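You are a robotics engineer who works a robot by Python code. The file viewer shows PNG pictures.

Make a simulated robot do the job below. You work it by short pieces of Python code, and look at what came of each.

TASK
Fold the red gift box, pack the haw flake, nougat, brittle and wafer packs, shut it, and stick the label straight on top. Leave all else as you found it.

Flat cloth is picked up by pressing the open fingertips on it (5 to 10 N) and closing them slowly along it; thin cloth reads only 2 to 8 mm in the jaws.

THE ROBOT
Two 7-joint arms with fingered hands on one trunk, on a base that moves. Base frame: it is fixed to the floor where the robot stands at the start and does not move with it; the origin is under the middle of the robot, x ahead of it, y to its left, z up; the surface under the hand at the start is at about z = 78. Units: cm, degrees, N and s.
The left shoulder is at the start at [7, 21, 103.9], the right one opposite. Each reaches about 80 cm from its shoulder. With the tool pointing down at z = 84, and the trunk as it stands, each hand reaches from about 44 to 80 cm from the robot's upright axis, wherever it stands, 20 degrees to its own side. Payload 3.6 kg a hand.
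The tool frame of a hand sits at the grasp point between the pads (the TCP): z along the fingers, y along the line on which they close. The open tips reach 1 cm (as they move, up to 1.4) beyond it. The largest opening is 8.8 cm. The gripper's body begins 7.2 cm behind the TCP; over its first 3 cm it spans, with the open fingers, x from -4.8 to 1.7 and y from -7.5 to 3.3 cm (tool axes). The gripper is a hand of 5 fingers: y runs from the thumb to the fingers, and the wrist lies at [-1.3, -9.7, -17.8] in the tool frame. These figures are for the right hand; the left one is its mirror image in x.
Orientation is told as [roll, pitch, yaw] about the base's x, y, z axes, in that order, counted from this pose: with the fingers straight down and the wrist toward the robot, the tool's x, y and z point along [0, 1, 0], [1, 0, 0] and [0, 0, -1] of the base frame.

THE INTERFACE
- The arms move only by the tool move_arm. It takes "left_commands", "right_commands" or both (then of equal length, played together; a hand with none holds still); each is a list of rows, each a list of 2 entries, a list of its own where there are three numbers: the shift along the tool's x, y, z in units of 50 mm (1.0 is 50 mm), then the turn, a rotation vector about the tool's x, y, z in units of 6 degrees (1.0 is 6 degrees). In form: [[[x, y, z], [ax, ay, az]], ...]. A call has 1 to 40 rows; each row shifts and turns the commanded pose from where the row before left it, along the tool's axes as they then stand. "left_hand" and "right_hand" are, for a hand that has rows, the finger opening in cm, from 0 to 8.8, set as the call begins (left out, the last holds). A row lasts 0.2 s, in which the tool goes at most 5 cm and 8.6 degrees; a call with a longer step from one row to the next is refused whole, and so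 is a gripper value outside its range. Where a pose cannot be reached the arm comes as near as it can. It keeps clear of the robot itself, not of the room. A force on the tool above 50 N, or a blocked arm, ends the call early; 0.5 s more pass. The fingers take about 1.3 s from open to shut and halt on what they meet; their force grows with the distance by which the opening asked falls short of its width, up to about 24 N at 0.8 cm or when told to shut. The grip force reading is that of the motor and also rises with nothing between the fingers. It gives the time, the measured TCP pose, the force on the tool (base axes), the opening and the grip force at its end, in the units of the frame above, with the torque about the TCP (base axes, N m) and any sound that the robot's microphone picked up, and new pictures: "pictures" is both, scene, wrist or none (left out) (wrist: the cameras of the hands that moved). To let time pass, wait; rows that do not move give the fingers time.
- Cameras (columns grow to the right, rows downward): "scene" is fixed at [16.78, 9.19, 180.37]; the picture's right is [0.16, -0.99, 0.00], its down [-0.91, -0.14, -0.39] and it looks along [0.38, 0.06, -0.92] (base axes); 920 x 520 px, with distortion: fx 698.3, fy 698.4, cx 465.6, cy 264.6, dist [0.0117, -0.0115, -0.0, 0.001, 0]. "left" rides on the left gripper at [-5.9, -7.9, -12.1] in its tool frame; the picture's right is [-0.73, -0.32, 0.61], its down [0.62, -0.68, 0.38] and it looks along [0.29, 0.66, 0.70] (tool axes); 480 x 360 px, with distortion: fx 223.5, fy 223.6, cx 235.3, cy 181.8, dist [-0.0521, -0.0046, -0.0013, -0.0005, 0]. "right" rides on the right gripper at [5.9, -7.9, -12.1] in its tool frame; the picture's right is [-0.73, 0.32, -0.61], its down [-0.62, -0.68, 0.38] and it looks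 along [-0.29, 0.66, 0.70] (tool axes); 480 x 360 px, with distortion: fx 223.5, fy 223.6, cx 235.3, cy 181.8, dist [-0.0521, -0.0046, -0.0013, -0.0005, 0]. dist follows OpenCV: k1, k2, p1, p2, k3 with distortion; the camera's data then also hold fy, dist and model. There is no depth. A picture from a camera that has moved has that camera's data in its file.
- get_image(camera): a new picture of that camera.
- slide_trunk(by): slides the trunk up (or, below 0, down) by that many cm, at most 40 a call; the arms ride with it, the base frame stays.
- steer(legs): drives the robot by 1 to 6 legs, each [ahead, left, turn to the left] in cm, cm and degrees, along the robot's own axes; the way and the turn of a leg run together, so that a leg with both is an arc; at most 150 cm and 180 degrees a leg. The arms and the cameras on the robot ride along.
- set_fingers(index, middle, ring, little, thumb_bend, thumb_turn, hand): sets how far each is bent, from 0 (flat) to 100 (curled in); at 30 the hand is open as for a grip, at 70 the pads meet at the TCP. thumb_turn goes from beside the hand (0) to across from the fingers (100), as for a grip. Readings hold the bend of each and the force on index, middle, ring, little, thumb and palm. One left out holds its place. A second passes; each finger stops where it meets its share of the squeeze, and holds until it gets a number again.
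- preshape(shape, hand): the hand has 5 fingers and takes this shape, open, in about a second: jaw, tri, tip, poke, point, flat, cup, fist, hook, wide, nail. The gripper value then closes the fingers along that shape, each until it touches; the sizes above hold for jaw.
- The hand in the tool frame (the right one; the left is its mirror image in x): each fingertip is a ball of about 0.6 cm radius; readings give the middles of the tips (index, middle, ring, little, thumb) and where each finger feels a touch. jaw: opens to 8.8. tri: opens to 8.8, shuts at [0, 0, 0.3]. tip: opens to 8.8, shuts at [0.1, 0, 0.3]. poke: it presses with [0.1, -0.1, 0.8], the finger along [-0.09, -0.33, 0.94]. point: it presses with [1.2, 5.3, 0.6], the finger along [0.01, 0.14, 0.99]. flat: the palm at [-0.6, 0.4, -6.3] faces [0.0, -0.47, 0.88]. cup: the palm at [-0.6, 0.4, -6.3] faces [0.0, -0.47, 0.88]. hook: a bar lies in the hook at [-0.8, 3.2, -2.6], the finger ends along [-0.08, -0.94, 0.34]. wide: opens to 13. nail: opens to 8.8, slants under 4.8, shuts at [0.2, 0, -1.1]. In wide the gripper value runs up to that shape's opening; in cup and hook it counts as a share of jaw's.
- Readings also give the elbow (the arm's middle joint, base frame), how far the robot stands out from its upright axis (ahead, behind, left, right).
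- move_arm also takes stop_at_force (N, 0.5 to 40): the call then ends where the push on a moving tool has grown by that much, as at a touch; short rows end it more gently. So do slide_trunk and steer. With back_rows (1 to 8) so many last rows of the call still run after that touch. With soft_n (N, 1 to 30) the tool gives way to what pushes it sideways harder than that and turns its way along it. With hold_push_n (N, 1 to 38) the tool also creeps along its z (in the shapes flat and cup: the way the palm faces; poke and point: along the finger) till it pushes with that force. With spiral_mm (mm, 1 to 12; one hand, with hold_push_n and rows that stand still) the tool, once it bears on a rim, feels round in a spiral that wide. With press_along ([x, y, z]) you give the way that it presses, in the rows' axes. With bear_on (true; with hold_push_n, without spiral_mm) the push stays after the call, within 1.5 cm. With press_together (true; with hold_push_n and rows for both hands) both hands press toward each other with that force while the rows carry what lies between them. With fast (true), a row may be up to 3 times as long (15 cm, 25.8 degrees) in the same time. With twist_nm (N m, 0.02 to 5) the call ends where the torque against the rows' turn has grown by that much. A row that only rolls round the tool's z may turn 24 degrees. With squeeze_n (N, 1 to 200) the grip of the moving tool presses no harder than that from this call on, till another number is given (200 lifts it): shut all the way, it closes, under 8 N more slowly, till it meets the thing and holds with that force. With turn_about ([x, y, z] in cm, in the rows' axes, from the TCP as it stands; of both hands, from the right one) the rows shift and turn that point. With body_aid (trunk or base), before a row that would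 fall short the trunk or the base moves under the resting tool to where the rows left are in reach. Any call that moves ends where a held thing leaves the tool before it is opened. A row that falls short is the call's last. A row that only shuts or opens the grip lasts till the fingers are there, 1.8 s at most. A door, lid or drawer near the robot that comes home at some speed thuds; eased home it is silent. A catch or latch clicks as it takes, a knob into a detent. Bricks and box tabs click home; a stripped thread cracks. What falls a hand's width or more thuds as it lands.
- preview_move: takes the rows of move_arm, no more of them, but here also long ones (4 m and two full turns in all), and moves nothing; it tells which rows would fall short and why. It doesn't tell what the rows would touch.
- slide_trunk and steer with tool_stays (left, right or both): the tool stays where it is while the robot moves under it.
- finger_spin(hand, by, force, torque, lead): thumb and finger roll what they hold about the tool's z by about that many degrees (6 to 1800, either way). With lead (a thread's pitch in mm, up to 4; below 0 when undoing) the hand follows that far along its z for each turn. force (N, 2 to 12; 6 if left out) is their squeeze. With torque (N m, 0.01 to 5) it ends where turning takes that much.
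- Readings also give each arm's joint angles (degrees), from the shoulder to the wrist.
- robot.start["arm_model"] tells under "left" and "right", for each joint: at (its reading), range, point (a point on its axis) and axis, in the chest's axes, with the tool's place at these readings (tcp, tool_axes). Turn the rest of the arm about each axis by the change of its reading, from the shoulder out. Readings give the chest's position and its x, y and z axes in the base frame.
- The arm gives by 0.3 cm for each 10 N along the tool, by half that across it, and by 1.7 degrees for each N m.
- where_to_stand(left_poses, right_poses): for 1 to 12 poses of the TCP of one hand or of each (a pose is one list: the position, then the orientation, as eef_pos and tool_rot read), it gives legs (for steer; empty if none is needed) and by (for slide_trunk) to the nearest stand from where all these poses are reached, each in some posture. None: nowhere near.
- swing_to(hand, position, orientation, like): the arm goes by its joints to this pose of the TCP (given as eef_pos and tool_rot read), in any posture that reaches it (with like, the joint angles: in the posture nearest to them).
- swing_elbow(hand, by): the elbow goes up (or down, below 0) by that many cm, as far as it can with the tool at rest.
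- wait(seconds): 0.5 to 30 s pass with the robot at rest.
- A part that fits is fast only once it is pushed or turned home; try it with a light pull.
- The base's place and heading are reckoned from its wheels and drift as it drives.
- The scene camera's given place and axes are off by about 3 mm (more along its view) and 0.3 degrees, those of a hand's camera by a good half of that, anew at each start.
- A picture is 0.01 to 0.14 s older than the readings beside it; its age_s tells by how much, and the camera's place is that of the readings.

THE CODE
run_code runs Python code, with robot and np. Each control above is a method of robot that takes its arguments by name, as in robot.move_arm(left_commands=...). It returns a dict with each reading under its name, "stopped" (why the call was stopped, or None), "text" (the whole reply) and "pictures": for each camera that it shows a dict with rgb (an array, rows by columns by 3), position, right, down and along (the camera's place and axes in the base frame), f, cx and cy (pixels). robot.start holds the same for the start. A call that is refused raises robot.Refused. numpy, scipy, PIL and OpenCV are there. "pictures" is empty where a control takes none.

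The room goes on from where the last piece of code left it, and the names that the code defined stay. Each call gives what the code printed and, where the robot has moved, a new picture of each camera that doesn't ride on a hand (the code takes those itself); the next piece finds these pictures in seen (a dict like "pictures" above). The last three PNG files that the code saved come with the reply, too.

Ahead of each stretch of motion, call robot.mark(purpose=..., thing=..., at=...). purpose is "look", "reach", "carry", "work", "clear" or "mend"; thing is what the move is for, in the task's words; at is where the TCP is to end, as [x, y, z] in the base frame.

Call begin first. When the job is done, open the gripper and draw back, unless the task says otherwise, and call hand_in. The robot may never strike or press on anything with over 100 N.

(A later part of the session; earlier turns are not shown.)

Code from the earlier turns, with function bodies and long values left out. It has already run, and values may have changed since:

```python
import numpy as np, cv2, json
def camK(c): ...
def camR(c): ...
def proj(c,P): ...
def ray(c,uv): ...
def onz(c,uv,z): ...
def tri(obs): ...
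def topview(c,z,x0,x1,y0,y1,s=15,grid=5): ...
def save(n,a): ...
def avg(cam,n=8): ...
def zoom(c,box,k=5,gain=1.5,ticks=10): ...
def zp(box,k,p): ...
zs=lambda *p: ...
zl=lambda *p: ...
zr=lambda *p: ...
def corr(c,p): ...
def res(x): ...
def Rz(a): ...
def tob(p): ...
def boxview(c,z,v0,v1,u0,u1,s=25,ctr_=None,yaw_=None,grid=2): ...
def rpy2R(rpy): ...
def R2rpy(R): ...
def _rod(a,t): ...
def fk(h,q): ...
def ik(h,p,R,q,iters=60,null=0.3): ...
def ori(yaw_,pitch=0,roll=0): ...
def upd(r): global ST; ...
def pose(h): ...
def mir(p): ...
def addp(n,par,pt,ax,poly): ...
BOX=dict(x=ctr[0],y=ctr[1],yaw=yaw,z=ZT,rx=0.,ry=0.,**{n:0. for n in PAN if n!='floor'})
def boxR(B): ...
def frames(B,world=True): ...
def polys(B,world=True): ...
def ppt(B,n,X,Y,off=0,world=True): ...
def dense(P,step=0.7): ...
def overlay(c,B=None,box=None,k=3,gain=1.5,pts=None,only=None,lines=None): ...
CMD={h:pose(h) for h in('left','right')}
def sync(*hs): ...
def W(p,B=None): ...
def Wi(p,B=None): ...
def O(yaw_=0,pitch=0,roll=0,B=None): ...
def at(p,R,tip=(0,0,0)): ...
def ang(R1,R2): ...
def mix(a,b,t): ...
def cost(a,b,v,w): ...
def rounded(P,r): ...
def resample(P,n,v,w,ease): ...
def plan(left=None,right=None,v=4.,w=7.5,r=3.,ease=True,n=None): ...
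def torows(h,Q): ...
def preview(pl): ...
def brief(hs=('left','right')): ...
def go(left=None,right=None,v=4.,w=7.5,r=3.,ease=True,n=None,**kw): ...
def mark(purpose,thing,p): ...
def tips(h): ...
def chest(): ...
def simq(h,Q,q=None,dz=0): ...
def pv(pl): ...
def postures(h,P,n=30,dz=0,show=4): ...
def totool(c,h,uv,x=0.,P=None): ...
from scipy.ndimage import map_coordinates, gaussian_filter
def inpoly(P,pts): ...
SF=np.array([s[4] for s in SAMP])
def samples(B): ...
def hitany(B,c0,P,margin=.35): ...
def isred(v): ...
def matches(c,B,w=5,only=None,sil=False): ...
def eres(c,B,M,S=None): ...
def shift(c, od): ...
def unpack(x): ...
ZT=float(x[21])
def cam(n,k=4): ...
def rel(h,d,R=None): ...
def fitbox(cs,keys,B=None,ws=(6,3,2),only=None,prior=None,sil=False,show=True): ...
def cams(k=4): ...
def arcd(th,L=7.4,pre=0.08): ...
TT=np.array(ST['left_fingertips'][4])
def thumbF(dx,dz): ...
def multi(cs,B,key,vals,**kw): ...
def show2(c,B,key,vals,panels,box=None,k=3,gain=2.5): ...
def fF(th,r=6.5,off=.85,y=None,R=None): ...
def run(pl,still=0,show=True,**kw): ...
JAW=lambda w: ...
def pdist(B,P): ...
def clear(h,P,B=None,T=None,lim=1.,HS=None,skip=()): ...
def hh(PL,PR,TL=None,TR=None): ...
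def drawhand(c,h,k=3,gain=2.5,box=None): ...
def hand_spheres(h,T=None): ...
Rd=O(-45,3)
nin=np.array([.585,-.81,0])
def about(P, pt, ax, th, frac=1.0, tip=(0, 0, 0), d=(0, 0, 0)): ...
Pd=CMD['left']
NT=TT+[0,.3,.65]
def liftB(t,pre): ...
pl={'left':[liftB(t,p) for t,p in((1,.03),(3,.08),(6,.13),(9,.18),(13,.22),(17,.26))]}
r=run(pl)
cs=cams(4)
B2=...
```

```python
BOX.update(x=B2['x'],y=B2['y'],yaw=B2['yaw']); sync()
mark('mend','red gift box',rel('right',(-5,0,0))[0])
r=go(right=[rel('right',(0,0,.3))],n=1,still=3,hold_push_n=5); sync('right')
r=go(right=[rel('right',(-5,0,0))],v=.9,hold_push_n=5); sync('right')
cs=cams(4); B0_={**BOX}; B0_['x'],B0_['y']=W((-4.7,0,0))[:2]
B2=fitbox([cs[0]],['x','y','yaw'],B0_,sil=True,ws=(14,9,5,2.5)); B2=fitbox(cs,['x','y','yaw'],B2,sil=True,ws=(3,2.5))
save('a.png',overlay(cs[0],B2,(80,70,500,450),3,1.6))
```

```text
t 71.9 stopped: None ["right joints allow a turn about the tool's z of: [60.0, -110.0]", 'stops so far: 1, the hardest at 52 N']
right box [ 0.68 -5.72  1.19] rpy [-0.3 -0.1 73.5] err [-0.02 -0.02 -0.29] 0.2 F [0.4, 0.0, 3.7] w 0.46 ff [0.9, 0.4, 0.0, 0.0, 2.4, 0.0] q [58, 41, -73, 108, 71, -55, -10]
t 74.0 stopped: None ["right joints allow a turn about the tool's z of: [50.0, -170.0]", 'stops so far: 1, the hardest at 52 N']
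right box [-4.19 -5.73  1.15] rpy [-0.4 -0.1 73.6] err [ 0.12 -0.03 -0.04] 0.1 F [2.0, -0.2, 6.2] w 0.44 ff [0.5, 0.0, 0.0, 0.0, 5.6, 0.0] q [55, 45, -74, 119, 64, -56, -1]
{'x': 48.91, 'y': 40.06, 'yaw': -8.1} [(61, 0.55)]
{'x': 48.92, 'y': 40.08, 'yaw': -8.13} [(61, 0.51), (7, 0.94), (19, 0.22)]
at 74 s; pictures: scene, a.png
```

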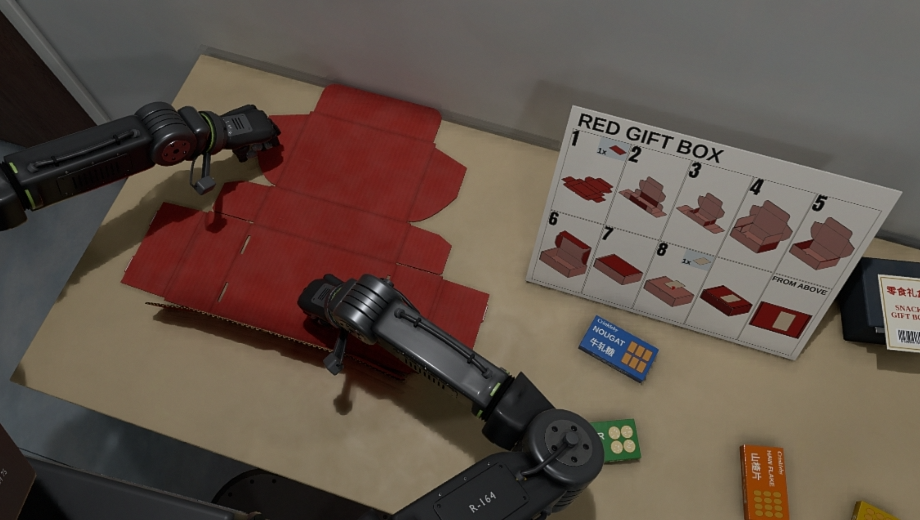

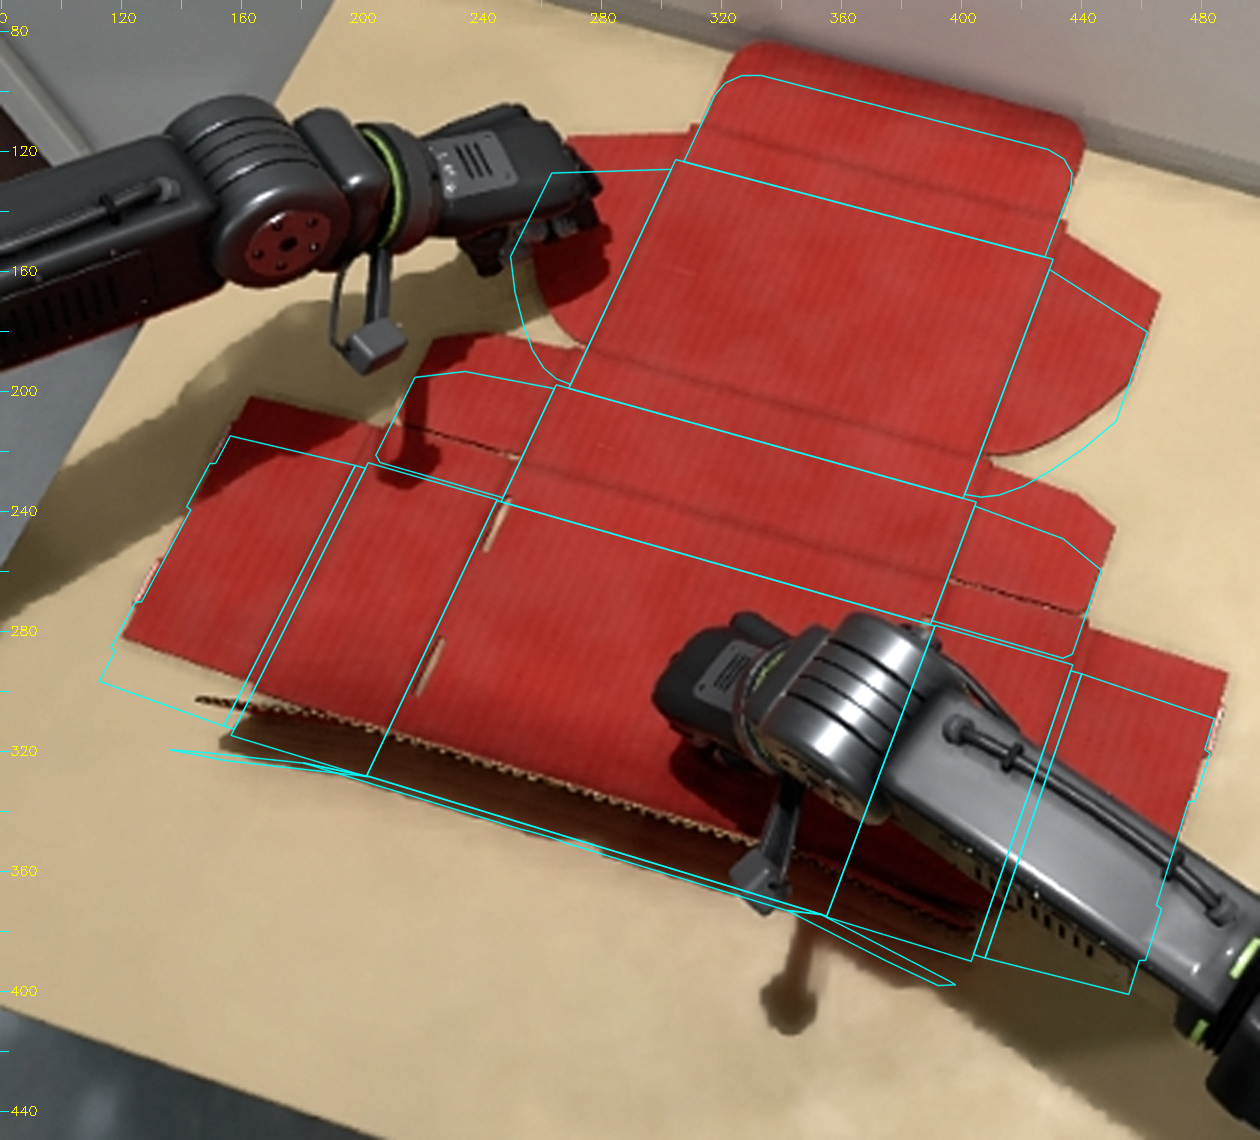

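```python
Rh=O(85,0)
mark('mend','red gift box',W((-5,-2,1)))
r=go(right=[at((-3,-5,2.6),O(77,0)),at((0,-2,2.4),Rh),at((0,-2,1.6),Rh)],v=1.2,r=.8,right_hand=8.8); print([Wi(t).round(2) for t in tips('right')])
r=go(right=[rel('right',(0,0,-.7))],n=7,ease=False,stop_at_force=4); print([Wi(t).round(2) for t in tips('right')],r.get('right_touch'))
```

```text
t 76.0 stopped: None ["right joints allow a turn about the tool's z of: [190.0, -100.0]", 'stops so far: 1, the hardest at 52 N']
right box [-0.01 -2.04  1.42] rpy [ 0.3 -0.1 85. ] err [-0.02 -0.04 -0.18] 0.3 F [0.3, 0.0, -0.2] w 8.69 ff [0.1, 0.1, 0.1, 0.0, 0.0, 0.0] q [59, 35, -74, 103, 78, -58, -21]
[array([-0.11,  2.73,  1.14]), array([1.33, 2.91, 1.08]), array([2.7 , 2.8 , 1.37]), array([4.02, 2.47, 3.04]), array([-0.46, -7.02,  1.3 ])]
t 77.9 stopped: stopped in row 7 (right hand): the force on the tool changed by as much as was asked; the commanded pose now lies on the row's line, as far along as the tool got ["right joints allow a turn about the tool's z of: [190.0, -100.0]", 'stops so far: 1, the hardest at 52 N', "stopped in row 7 (right hand): the force on the tool changed by as much as was asked; the commanded pose now lies on the row's line, as far along as the tool got"]
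right box [-0.18 -1.91  0.98] rpy [ 0.2 -0.2 84.9] err [-0.17  0.11  0.08] 0.3 F [-0.1, -0.9, 0.6] w 8.69 ff [0.0, 0.5, 0.0, 0.0, 0.0, 0.0] q [59, 35, -74, 103, 78, -58, -22]
[array([-0.27,  2.86,  0.71]), array([1.2 , 2.95, 0.71]), array([2.54, 2.92, 0.95]), array([3.86, 2.59, 2.61]), array([-0.64, -6.89,  0.85])] [None, [-0.78, 5.31, 1.03], None, None, None]
at 78 s; pictures: scene
```

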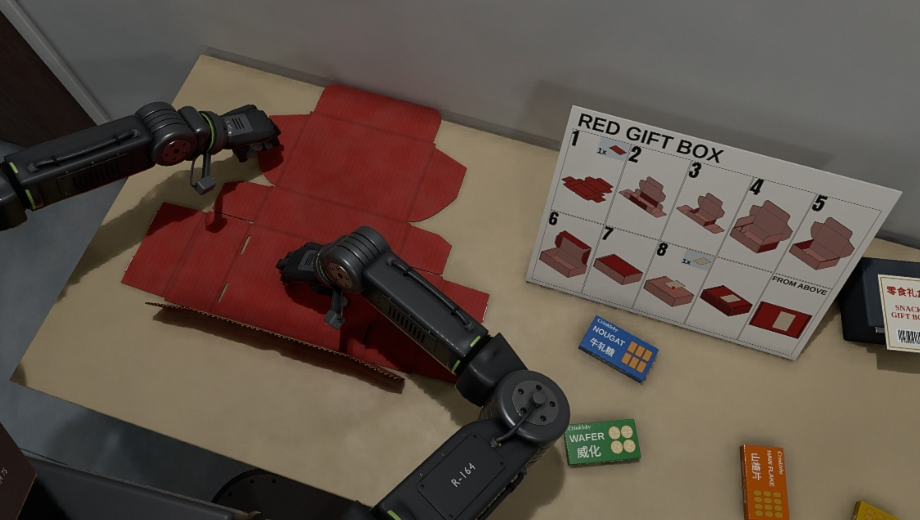

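```python
r=go(right=[rel('right',(0,0,-.1))],n=1,still=3,hold_push_n=6); print(r.get('right_touch'))
r=go(right=[rel('right',(-5,0,0))],v=1.,hold_push_n=6); sync('right'); print(r.get('right_touch'),r['right_fingertips'])
def locate(cs,B,rng_=5,dyaw=6,keys=('x','y','yaw')):
    c=cs[0]; red=isred(c['rgb'].astype(float)); v=c['rgb'].astype(float); tab=(v[...,1]>80)&(v[...,0]>v[...,2]+25)&~red
    red=gaussian_filter(red.astype(float),1.5); tab=gaussian_filter(tab.astype(float),1.5)
    B0={**B,'x':0,'y':0,'yaw':0}; P,Tn,On,N=samples(B0); m=SF&(P[:,2]<ZT+.5) if (SF&(P[:,2]<ZT+.5)).sum()>40 else SF; Pi,Po=P[m]-.5*On[m],P[m]+.5*On[m]; best=(-1,)
    for yw in B['yaw']+np.arange(-dyaw,dyaw+.1,1.5):
        a,b=Pi@Rz(yw).T,Po@Rz(yw).T
        for dx in np.arange(-rng_,rng_+.1,.5):
            for dy in np.arange(-rng_,rng_+.1,.5):
                t=[B['x']+dx,B['y']+dy,0]; u,w=proj(c,a+t),proj(c,b+t)
                s=(map_coordinates(red,u.T[::-1],order=0)*map_coordinates(tab,w.T[::-1],order=0)).sum()
                if s>best[0]: best=(s,t[0],t[1],yw)
    return fitbox(cs,list(keys),{**B,'x':best[1],'y':best[2],'yaw':best[3]},sil=True,ws=(5,3,2))
cs=cams(4); B2=locate(cs,BOX,6,3)
save('a.png',overlay(cs[0],B2,(80,70,500,450),3,1.6))
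```

```text
t 79.0 stopped: None ["right joints allow a turn about the tool's z of: [190.0, -100.0]", 'stops so far: 1, the hardest at 52 N']
right box [-0.04 -1.89  0.91] rpy [-0.1 -0.8 84.9] err [0.14 0.   0.03] 0.7 F [-0.1, -0.8, 6.1] w 8.63 ff [0.1, 5.9, 0.0, 0.1, 0.3, 0.0] q [59, 35, -74, 103, 78, -57, -22]
[None, [-0.74, 5.32, 0.92], None, None, None]
t 81.3 stopped: None ["right joints allow a turn about the tool's z of: [60.0, -160.0]", 'stops so far: 1, the hardest at 52 N']
right box [-5.03 -1.79  1.06] rpy [-0.2 -0.8 84.5] err [0.16 0.1  0.18] 0.8 F [2.8, 0.3, 7.5] w 8.68 ff [0.1, 6.9, 0.0, 0.0, 0.1, 0.1] q [56, 38, -75, 114, 70, -57, -12]
[None, [-0.8, 5.26, 0.9], None, None, None] [[0.52, 4.74, 0.29], [-0.94, 4.97, 0.28], [-2.27, 5.06, 0.04], [-3.61, 4.85, -1.63], [0.01, -5.0, 0.11]]
{'x': 51.42, 'y': 39.71, 'yaw': -8.14} [(160, 0.22), (33, 0.72), (41, 0.41)]
at 81 s; pictures: scene, a.png
```

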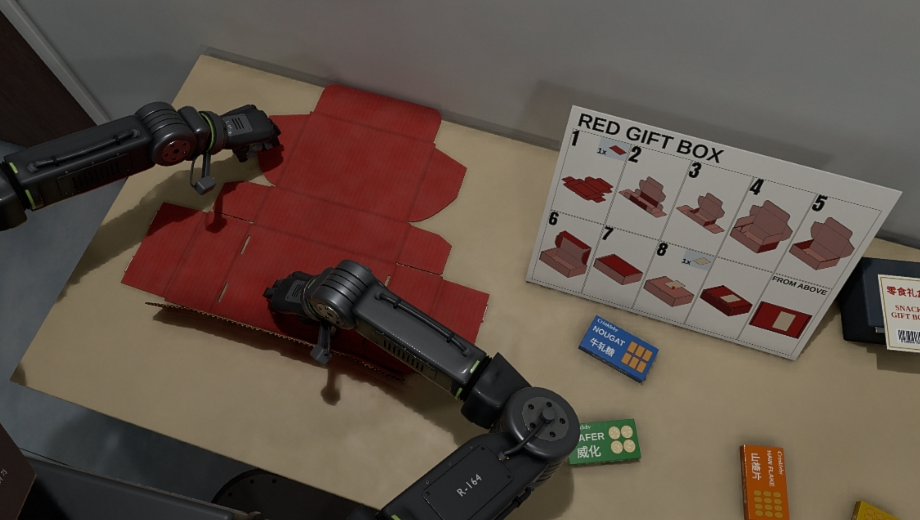

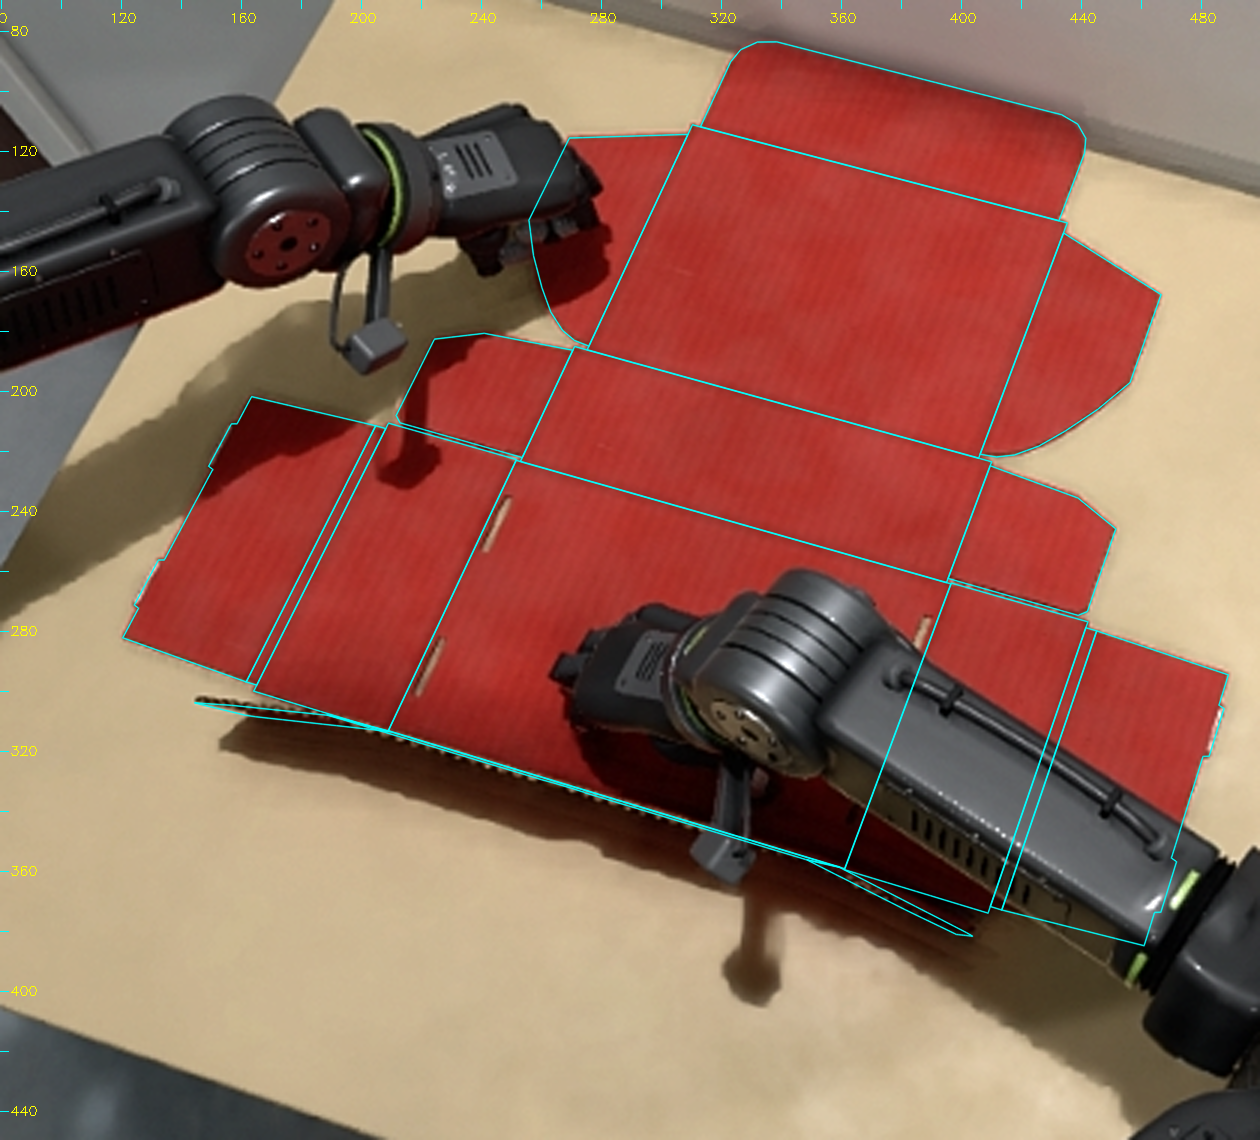

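```python
BOX.update(x=B2['x'],y=B2['y'],yaw=B2['yaw'])
Rh=O(87.5,0)
P1=at((-5.8,-1.2,1.5),Rh); P2=at((-7.1,-.6,1.5),Rh); P3=at((-12.1,-.6,1.5),Rh)
print(clear('right',P2))
mark('mend','red gift box',P3[0])
r=go(right=[P1,P2,P3],v=1.,r=.5,stop_at_force=6); print(r.get('right_touch'))
cs=cams(4); B2=locate(cs,BOX,6,4.5)
save('a.png',overlay(cs[0],B2,(80,70,500,450),3,1.6))
```

```text
[(0.24, 'index', 'front'), (0.3, 'thumb', 'front'), (0.44, 'index', 'floor'), (0.45, 'middle', 'floor'), (0.56, 'thumb', 'floor'), (0.61, 'index', 'table'), (0.62, 'middle', 'table'), (0.69, 'ring', 'floor'), (0.73, 'thumb', 'table'), (0.86, 'ring', 'table'), (0.98, 'thumbbase', 'front')]
t 85.0 stopped: None ["right joints allow a turn about the tool's z of: [40.0, -190.0]", 'stops so far: 1, the hardest at 52 N']
right box [-12.2   -0.82   1.11] rpy [ 0.3  0.7 88. ] err [-0.13 -0.2  -0.39] 0.9 F [1.1, -0.6, 2.7] w 8.5 ff [0.4, 1.3, 0.0, 0.0, 0.2, 0.0] q [53, 38, -77, 126, 62, -61, -2]
[[1.03, 4.89, 0.28], [-0.72, 5.25, 0.86], None, None, None]
{'x': 46.56, 'y': 40.64, 'yaw': -7.58} [(167, 0.29), (46, 0.82), (25, 0.49)]
at 85 s; pictures: scene, a.png
```

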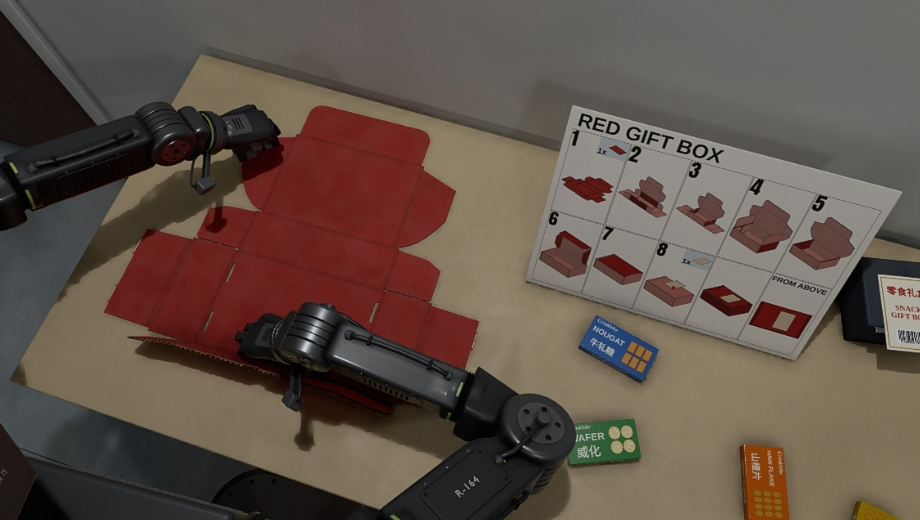

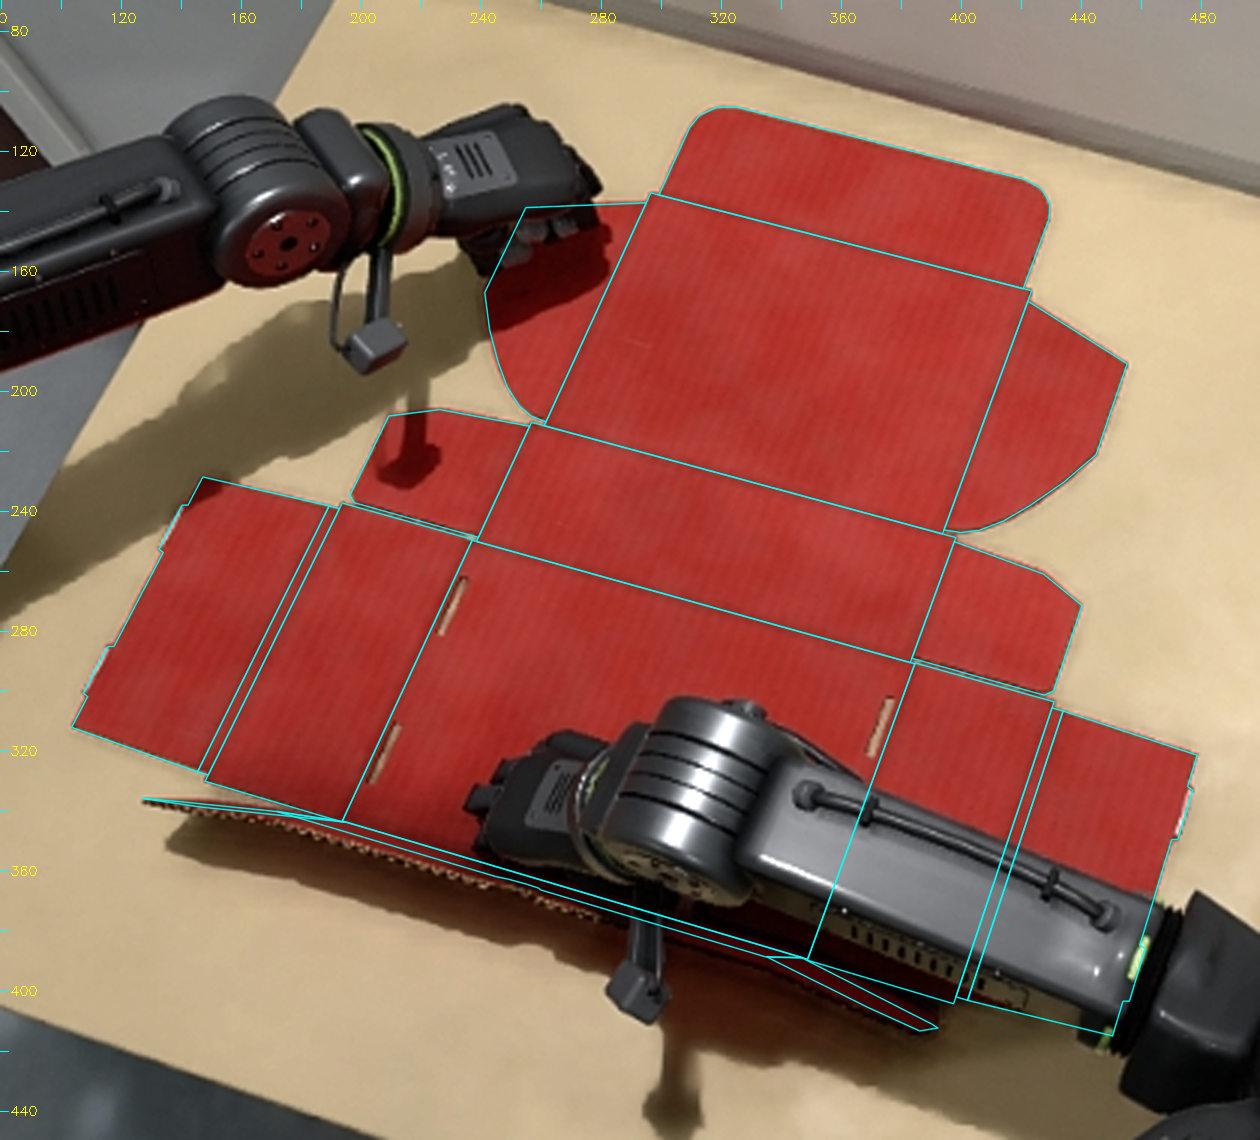

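```python
BOX.update(x=B2['x'],y=B2['y'],yaw=B2['yaw'],front=75); sync()
Rh=O(85,-1); Rd=O(-58,3); TT=np.array([0,-2.44,-1.15])
pl=plan([at((23.5,19.0,2.6),O(-54,0),TT),at((23.5,19.2,.85),Rd,TT)],[at((-4,-1.2,2.2),Rh),at((0,-2,2.2),Rh),at((0,-2,1.55),Rh)],v=1.5,w=5,r=1); pv(pl)
print(simq('left',pl['left'])[-1][0].round())
mark('reach','red gift box',pl['left'][-1][0])
r=run(pl); sync()
r=go(right=[rel('right',(0,0,-.45))],n=3,ease=False,still=6,hold_push_n=20,bear_on=True); sync('right')
r=go([rel('left',(0,0,-.7))],n=8,ease=False,stop_at_force=3); print(Wi(tips('left')[4]).round(2),r.get('left_touch'))
cs=cams(4); B2=fitbox(cs,['x','y','yaw'],BOX,sil=True,ws=(4,2.5)); save('a.png',overlay(cs[1],B2,(160,120,340,330),6,4,pts=tips('left'),only=['dustL']))
```

```text
8 rows; ['every row is in reach']
[ 72.  23. -76.  39. 102. -59. -55.]
t 87.9 stopped: None ["left joints allow a turn about the tool's z of: [10.0, -30.0]", "right joints allow a turn about the tool's z of: [60.0, -160.0]", 'stops so far: 1, the hardest at 52 N']
left box [24.59 17.27 -0.21] rpy [ -0.2   3.2 -58.1] err [-0.16  0.1   0.21] 0.3 F [0.6, 0.3, 0.3] w 1.32 ff [0.0, 0.0, 0.0, 0.0, 0.0, 0.1] q [76, 25, -89, 42, 113, -55, -54]
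right box [-0.  -2.   1.5] rpy [-0.1 -0.9 85. ] err [-0.    0.   -0.05] 0.1 F [0.8, -0.2, -0.1] w 8.78 ff [0.1, 0.1, 0.1, 0.0, 0.0, 0.0] q [56, 38, -74, 114, 72, -58, -14]
t 90.1 stopped: None ["right joints allow a turn about the tool's z of: [60.0, -160.0]", 'stops so far: 1, the hardest at 52 N']
right box [ 0.04 -2.05  0.88] rpy [-0.4 -2.1 85. ] err [ 0.03 -0.06 -0.17] 1.2 F [-1.2, -4.0, 20.3] w 8.71 ff [0.0, 15.4, 0.0, 0.0, 4.5, 0.1] q [55, 38, -74, 113, 71, -56, -15]
t 92.1 stopped: None ["left joints allow a turn about the tool's z of: [10.0, -30.0]", 'stops so far: 1, the hardest at 52 N']
left box [24.38 17.09 -0.72] rpy [ -0.1   3.2 -58.1] err [-0.23 -0.15  0.19] 0.1 F [0.2, 1.2, -0.3] w 1.31 ff [0.0, 0.0, 0.0, 0.1, 0.2, 0.1] q [76, 24, -89, 40, 113, -54, -56]
[23.13 19.02  0.52] None
{'x': 46.55, 'y': 40.66, 'yaw': -7.57} [(184, 0.29), (51, 0.87), (51, 0.28)]
at 92 s; pictures: scene, a.png
```

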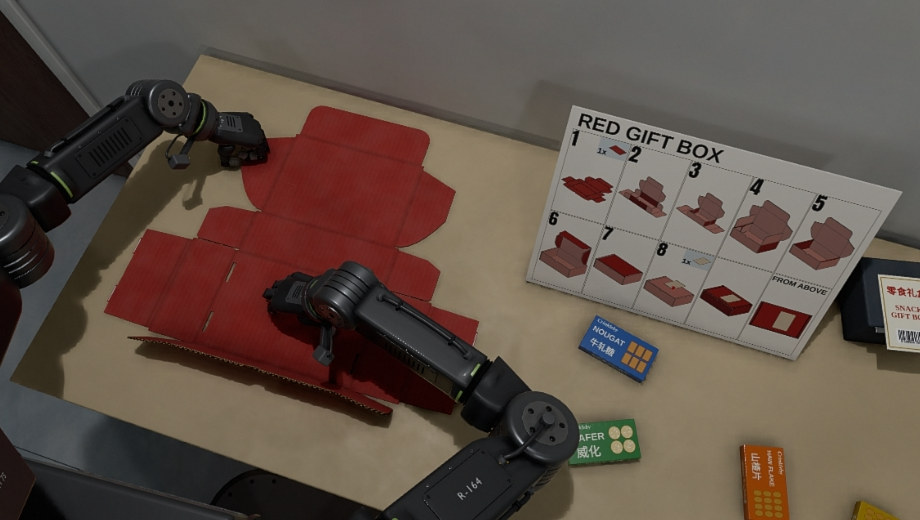

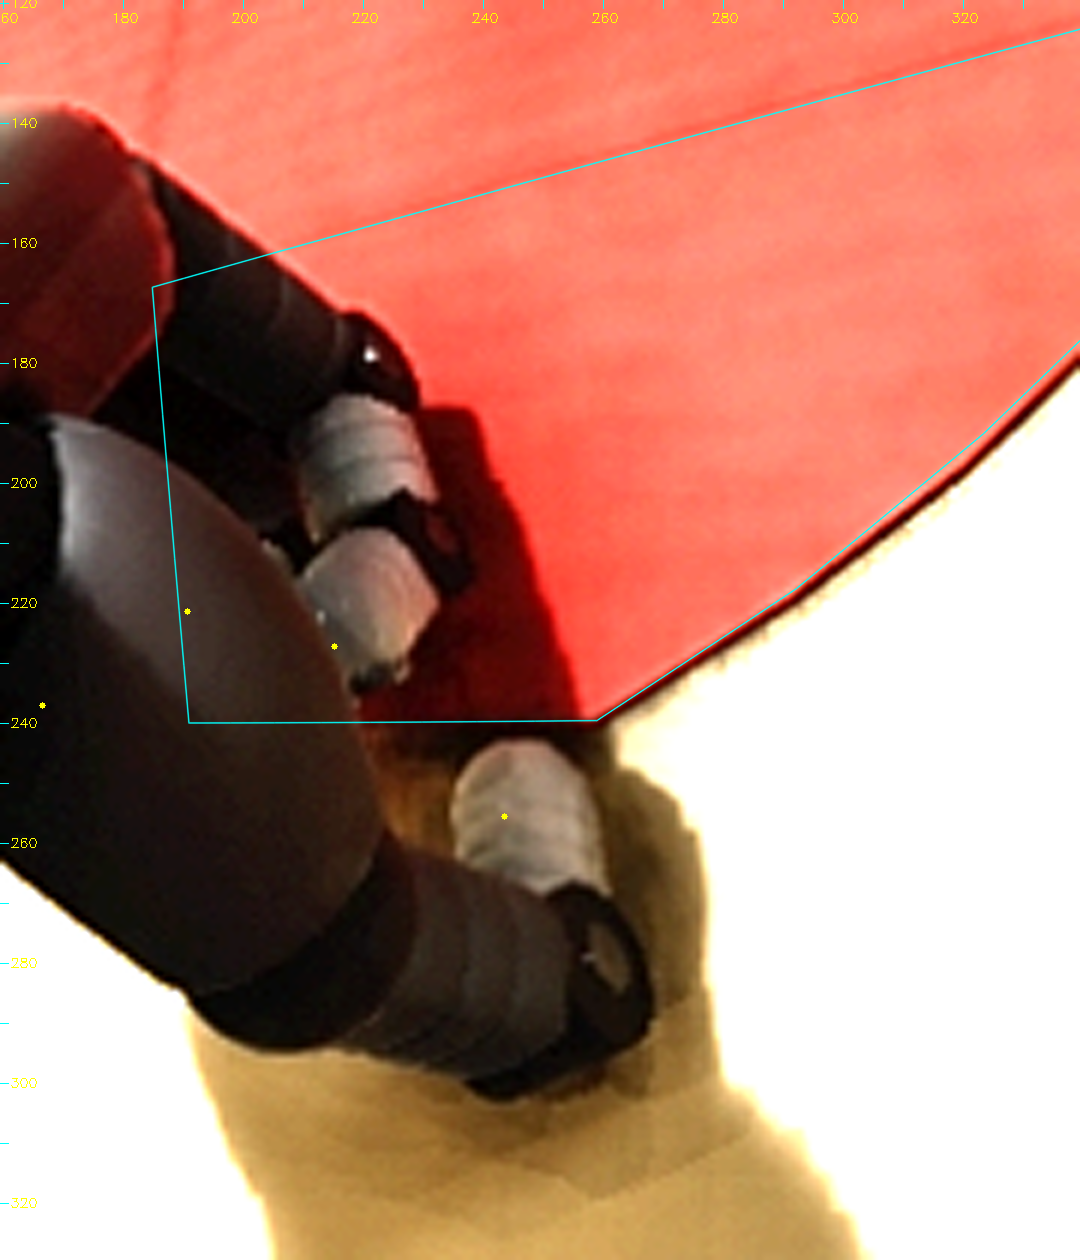

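```python
mark('work','red gift box',rel('left',(.5,-1,-.2))[0])
r=go([rel('left',(.4,0,-.2))],n=3,ease=False,still=2,hold_push_n=3); print(Wi(tips('left')[4]).round(2),r.get('left_touch'))
assert r['left_finger forces'][4]>1.5
d=Wi(tips('left')[4])[1]-18.1
r=go([rel('left',(0,-d,0))],n=6,ease=False,still=2,hold_push_n=3); print(d,Wi(tips('left')[4]).round(2),r.get('left_touch'),r['left_fingertips'][4])
cs=cams(4); B2=fitbox(cs,['x','y','yaw'],BOX,sil=True,ws=(4,2.5)); save('a.png',overlay(cs[1],B2,(160,120,340,330),6,4,pts=tips('left'),only=['dustL']))
```

```text
t 93.4 stopped: None ["left joints allow a turn about the tool's z of: [0.0, -30.0]", 'stops so far: 1, the hardest at 52 N']
left box [24.85 17.09 -0.8 ] rpy [ -0.1   3.3 -58.1] err [-0.17 -0.16  0.31] 0.1 F [-0.6, -0.1, 2.1] w 1.23 ff [0.0, 0.1, 0.0, 0.0, 3.0, 0.0] q [75, 22, -88, 37, 114, -56, -58]
[23.58 18.97  0.56] [None, None, None, None, [0.21, -1.95, -0.59]]
t 95.4 stopped: None ["left joints allow a turn about the tool's z of: [0.0, -30.0]", 'stops so far: 1, the hardest at 52 N']
left box [24.77 16.49 -0.84] rpy [ -0.1   3.2 -58.1] err [-0.21  0.12  0.27] 0.1 F [-0.1, 5.2, 3.5] w 1.34 ff [0.0, 0.0, 0.0, 0.1, 7.9, 0.0] q [75, 22, -88, 38, 113, -55, -56]
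0.8697509948531064 [23.53 18.63  0.42] [None, None, None, None, [0.08, -2.07, -0.57]] [0.08, -2.53, -1.12]
{'x': 46.56, 'y': 40.66, 'yaw': -7.58} [(183, 0.26), (39, 1.74), (49, 0.4)]
at 95 s; pictures: scene, a.png
```

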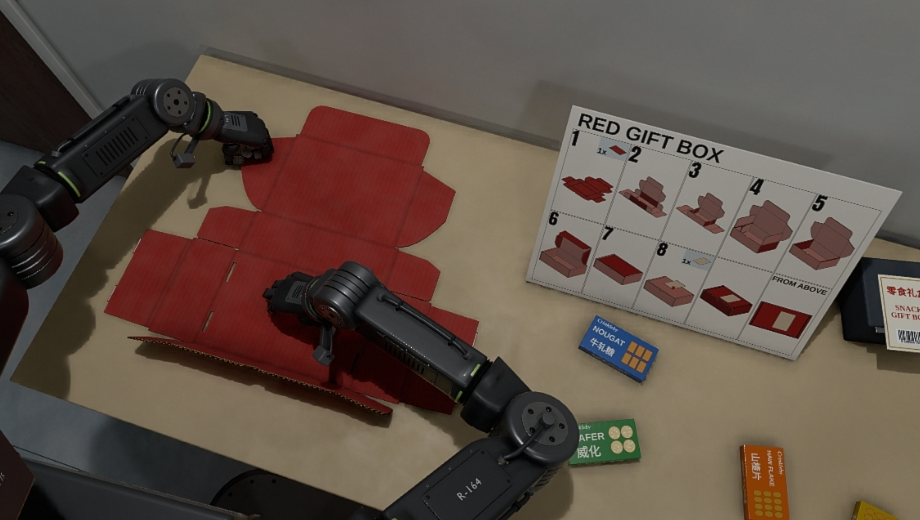

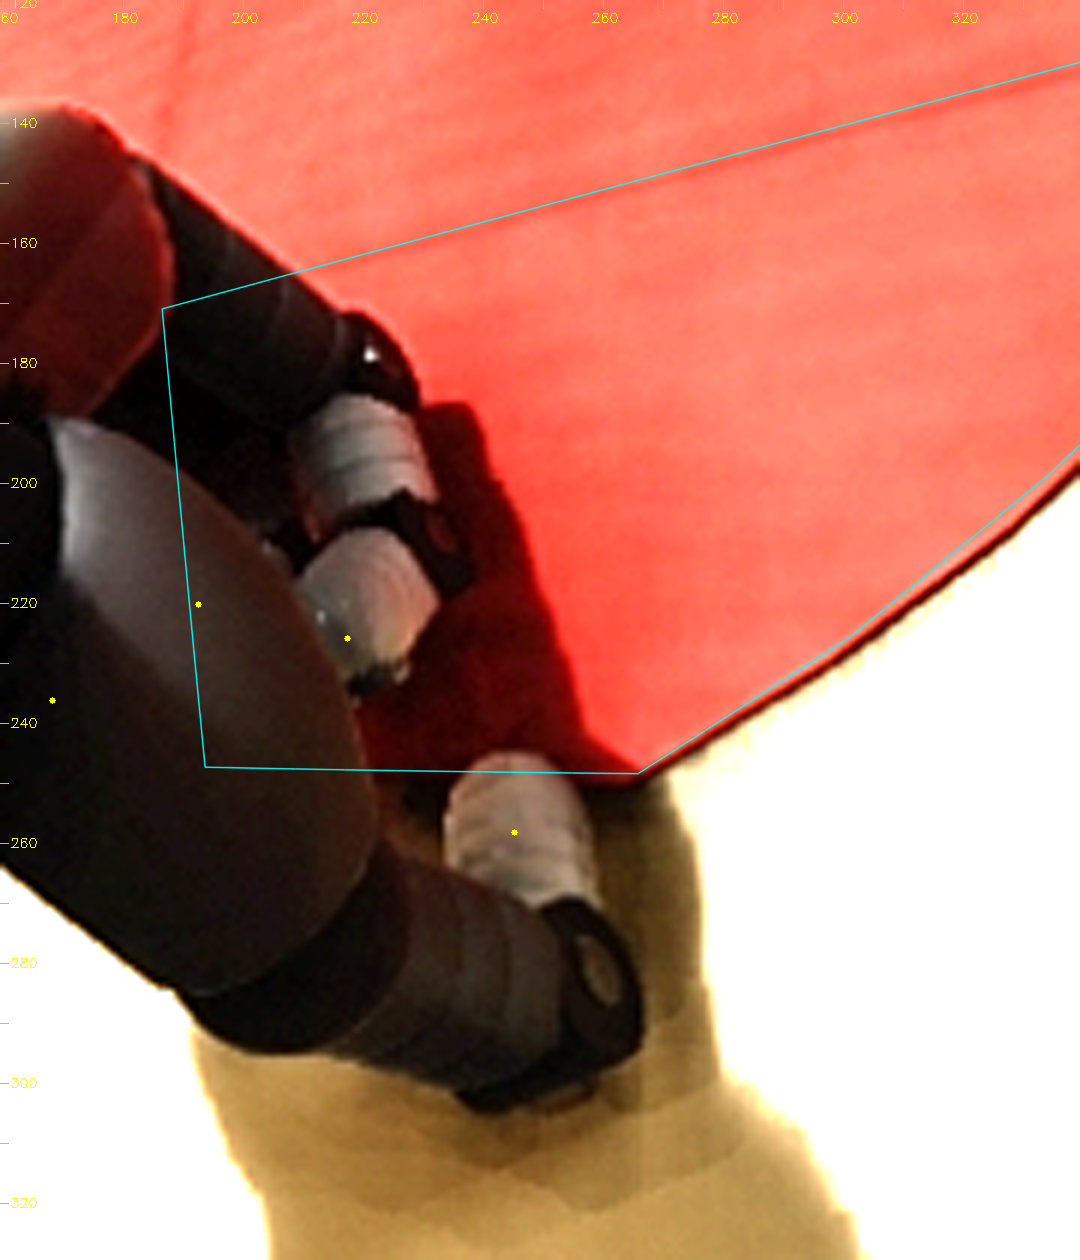

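```python
Pd=CMD['left']
def flapL(t,pre=.06,L=6.5):
    a=arcd(t,L,pre); return (Pd[0]+Rz(BOX['yaw'])@np.array([0,-a[0],a[2]]),Pd[1])
r=run({'left':[flapL(t,0.02) for t in(1.2,3.5,7,12,17,22)]},still=1); print(Wi(tips('left')[4]).round(2),r.get('left_touch'),r['left_fingertips'][4]); brief(['right'])
cs=cams(4); B2=fitbox(cs,['x','y','yaw','back','dustL','lid'],{**BOX,'back':3,'dustL':7},sil=True,ws=(8,4,2.5),prior={'lid':3,'dustL':8}); save('a.png',overlay(cs[1],B2,k=3,gain=2.5))
save('b.png',overlay(cs[0],B2,(80,70,500,450),3,1.6)); save('c.png',overlay(cs[2],B2,k=3,gain=2))
```

```text
t 97.4 stopped: None ["left joints allow a turn about the tool's z of: [10.0, -130.0]", 'stops so far: 1, the hardest at 52 N']
left box [24.84 15.99  1.44] rpy [ -0.1   3.2 -58.1] err [-0.14  0.1   0.12] 0.1 F [1.4, 4.7, -0.5] w 1.45 ff [0.1, 0.1, 0.0, 0.0, 7.3, 0.0] q [78, 24, -88, 42, 111, -56, -52]
[23.64 18.25  2.61] [None, None, None, None, [-0.13, -2.29, -0.59]] [0.17, -2.62, -1.03]
right box [ 0.04 -2.04  0.87] rpy [-0.5 -2.  85. ] err [ 0.01  0.01 -0.01] 0.1 F [-1.7, -5.0, 21.5] w 8.22 ff [0.0, 14.5, 0.1, 0.1, 6.5, 0.1] q [55, 38, -74, 113, 71, -56, -15]
{'x': 46.65, 'y': 40.66, 'yaw': -7.82, 'back': 1.02, 'dustL': 15.3, 'lid': 0.8} [(184, 0.35), (42, 0.17), (53, 0.38)]
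at 97 s; pictures: scene, a.png, b.png, c.png
```

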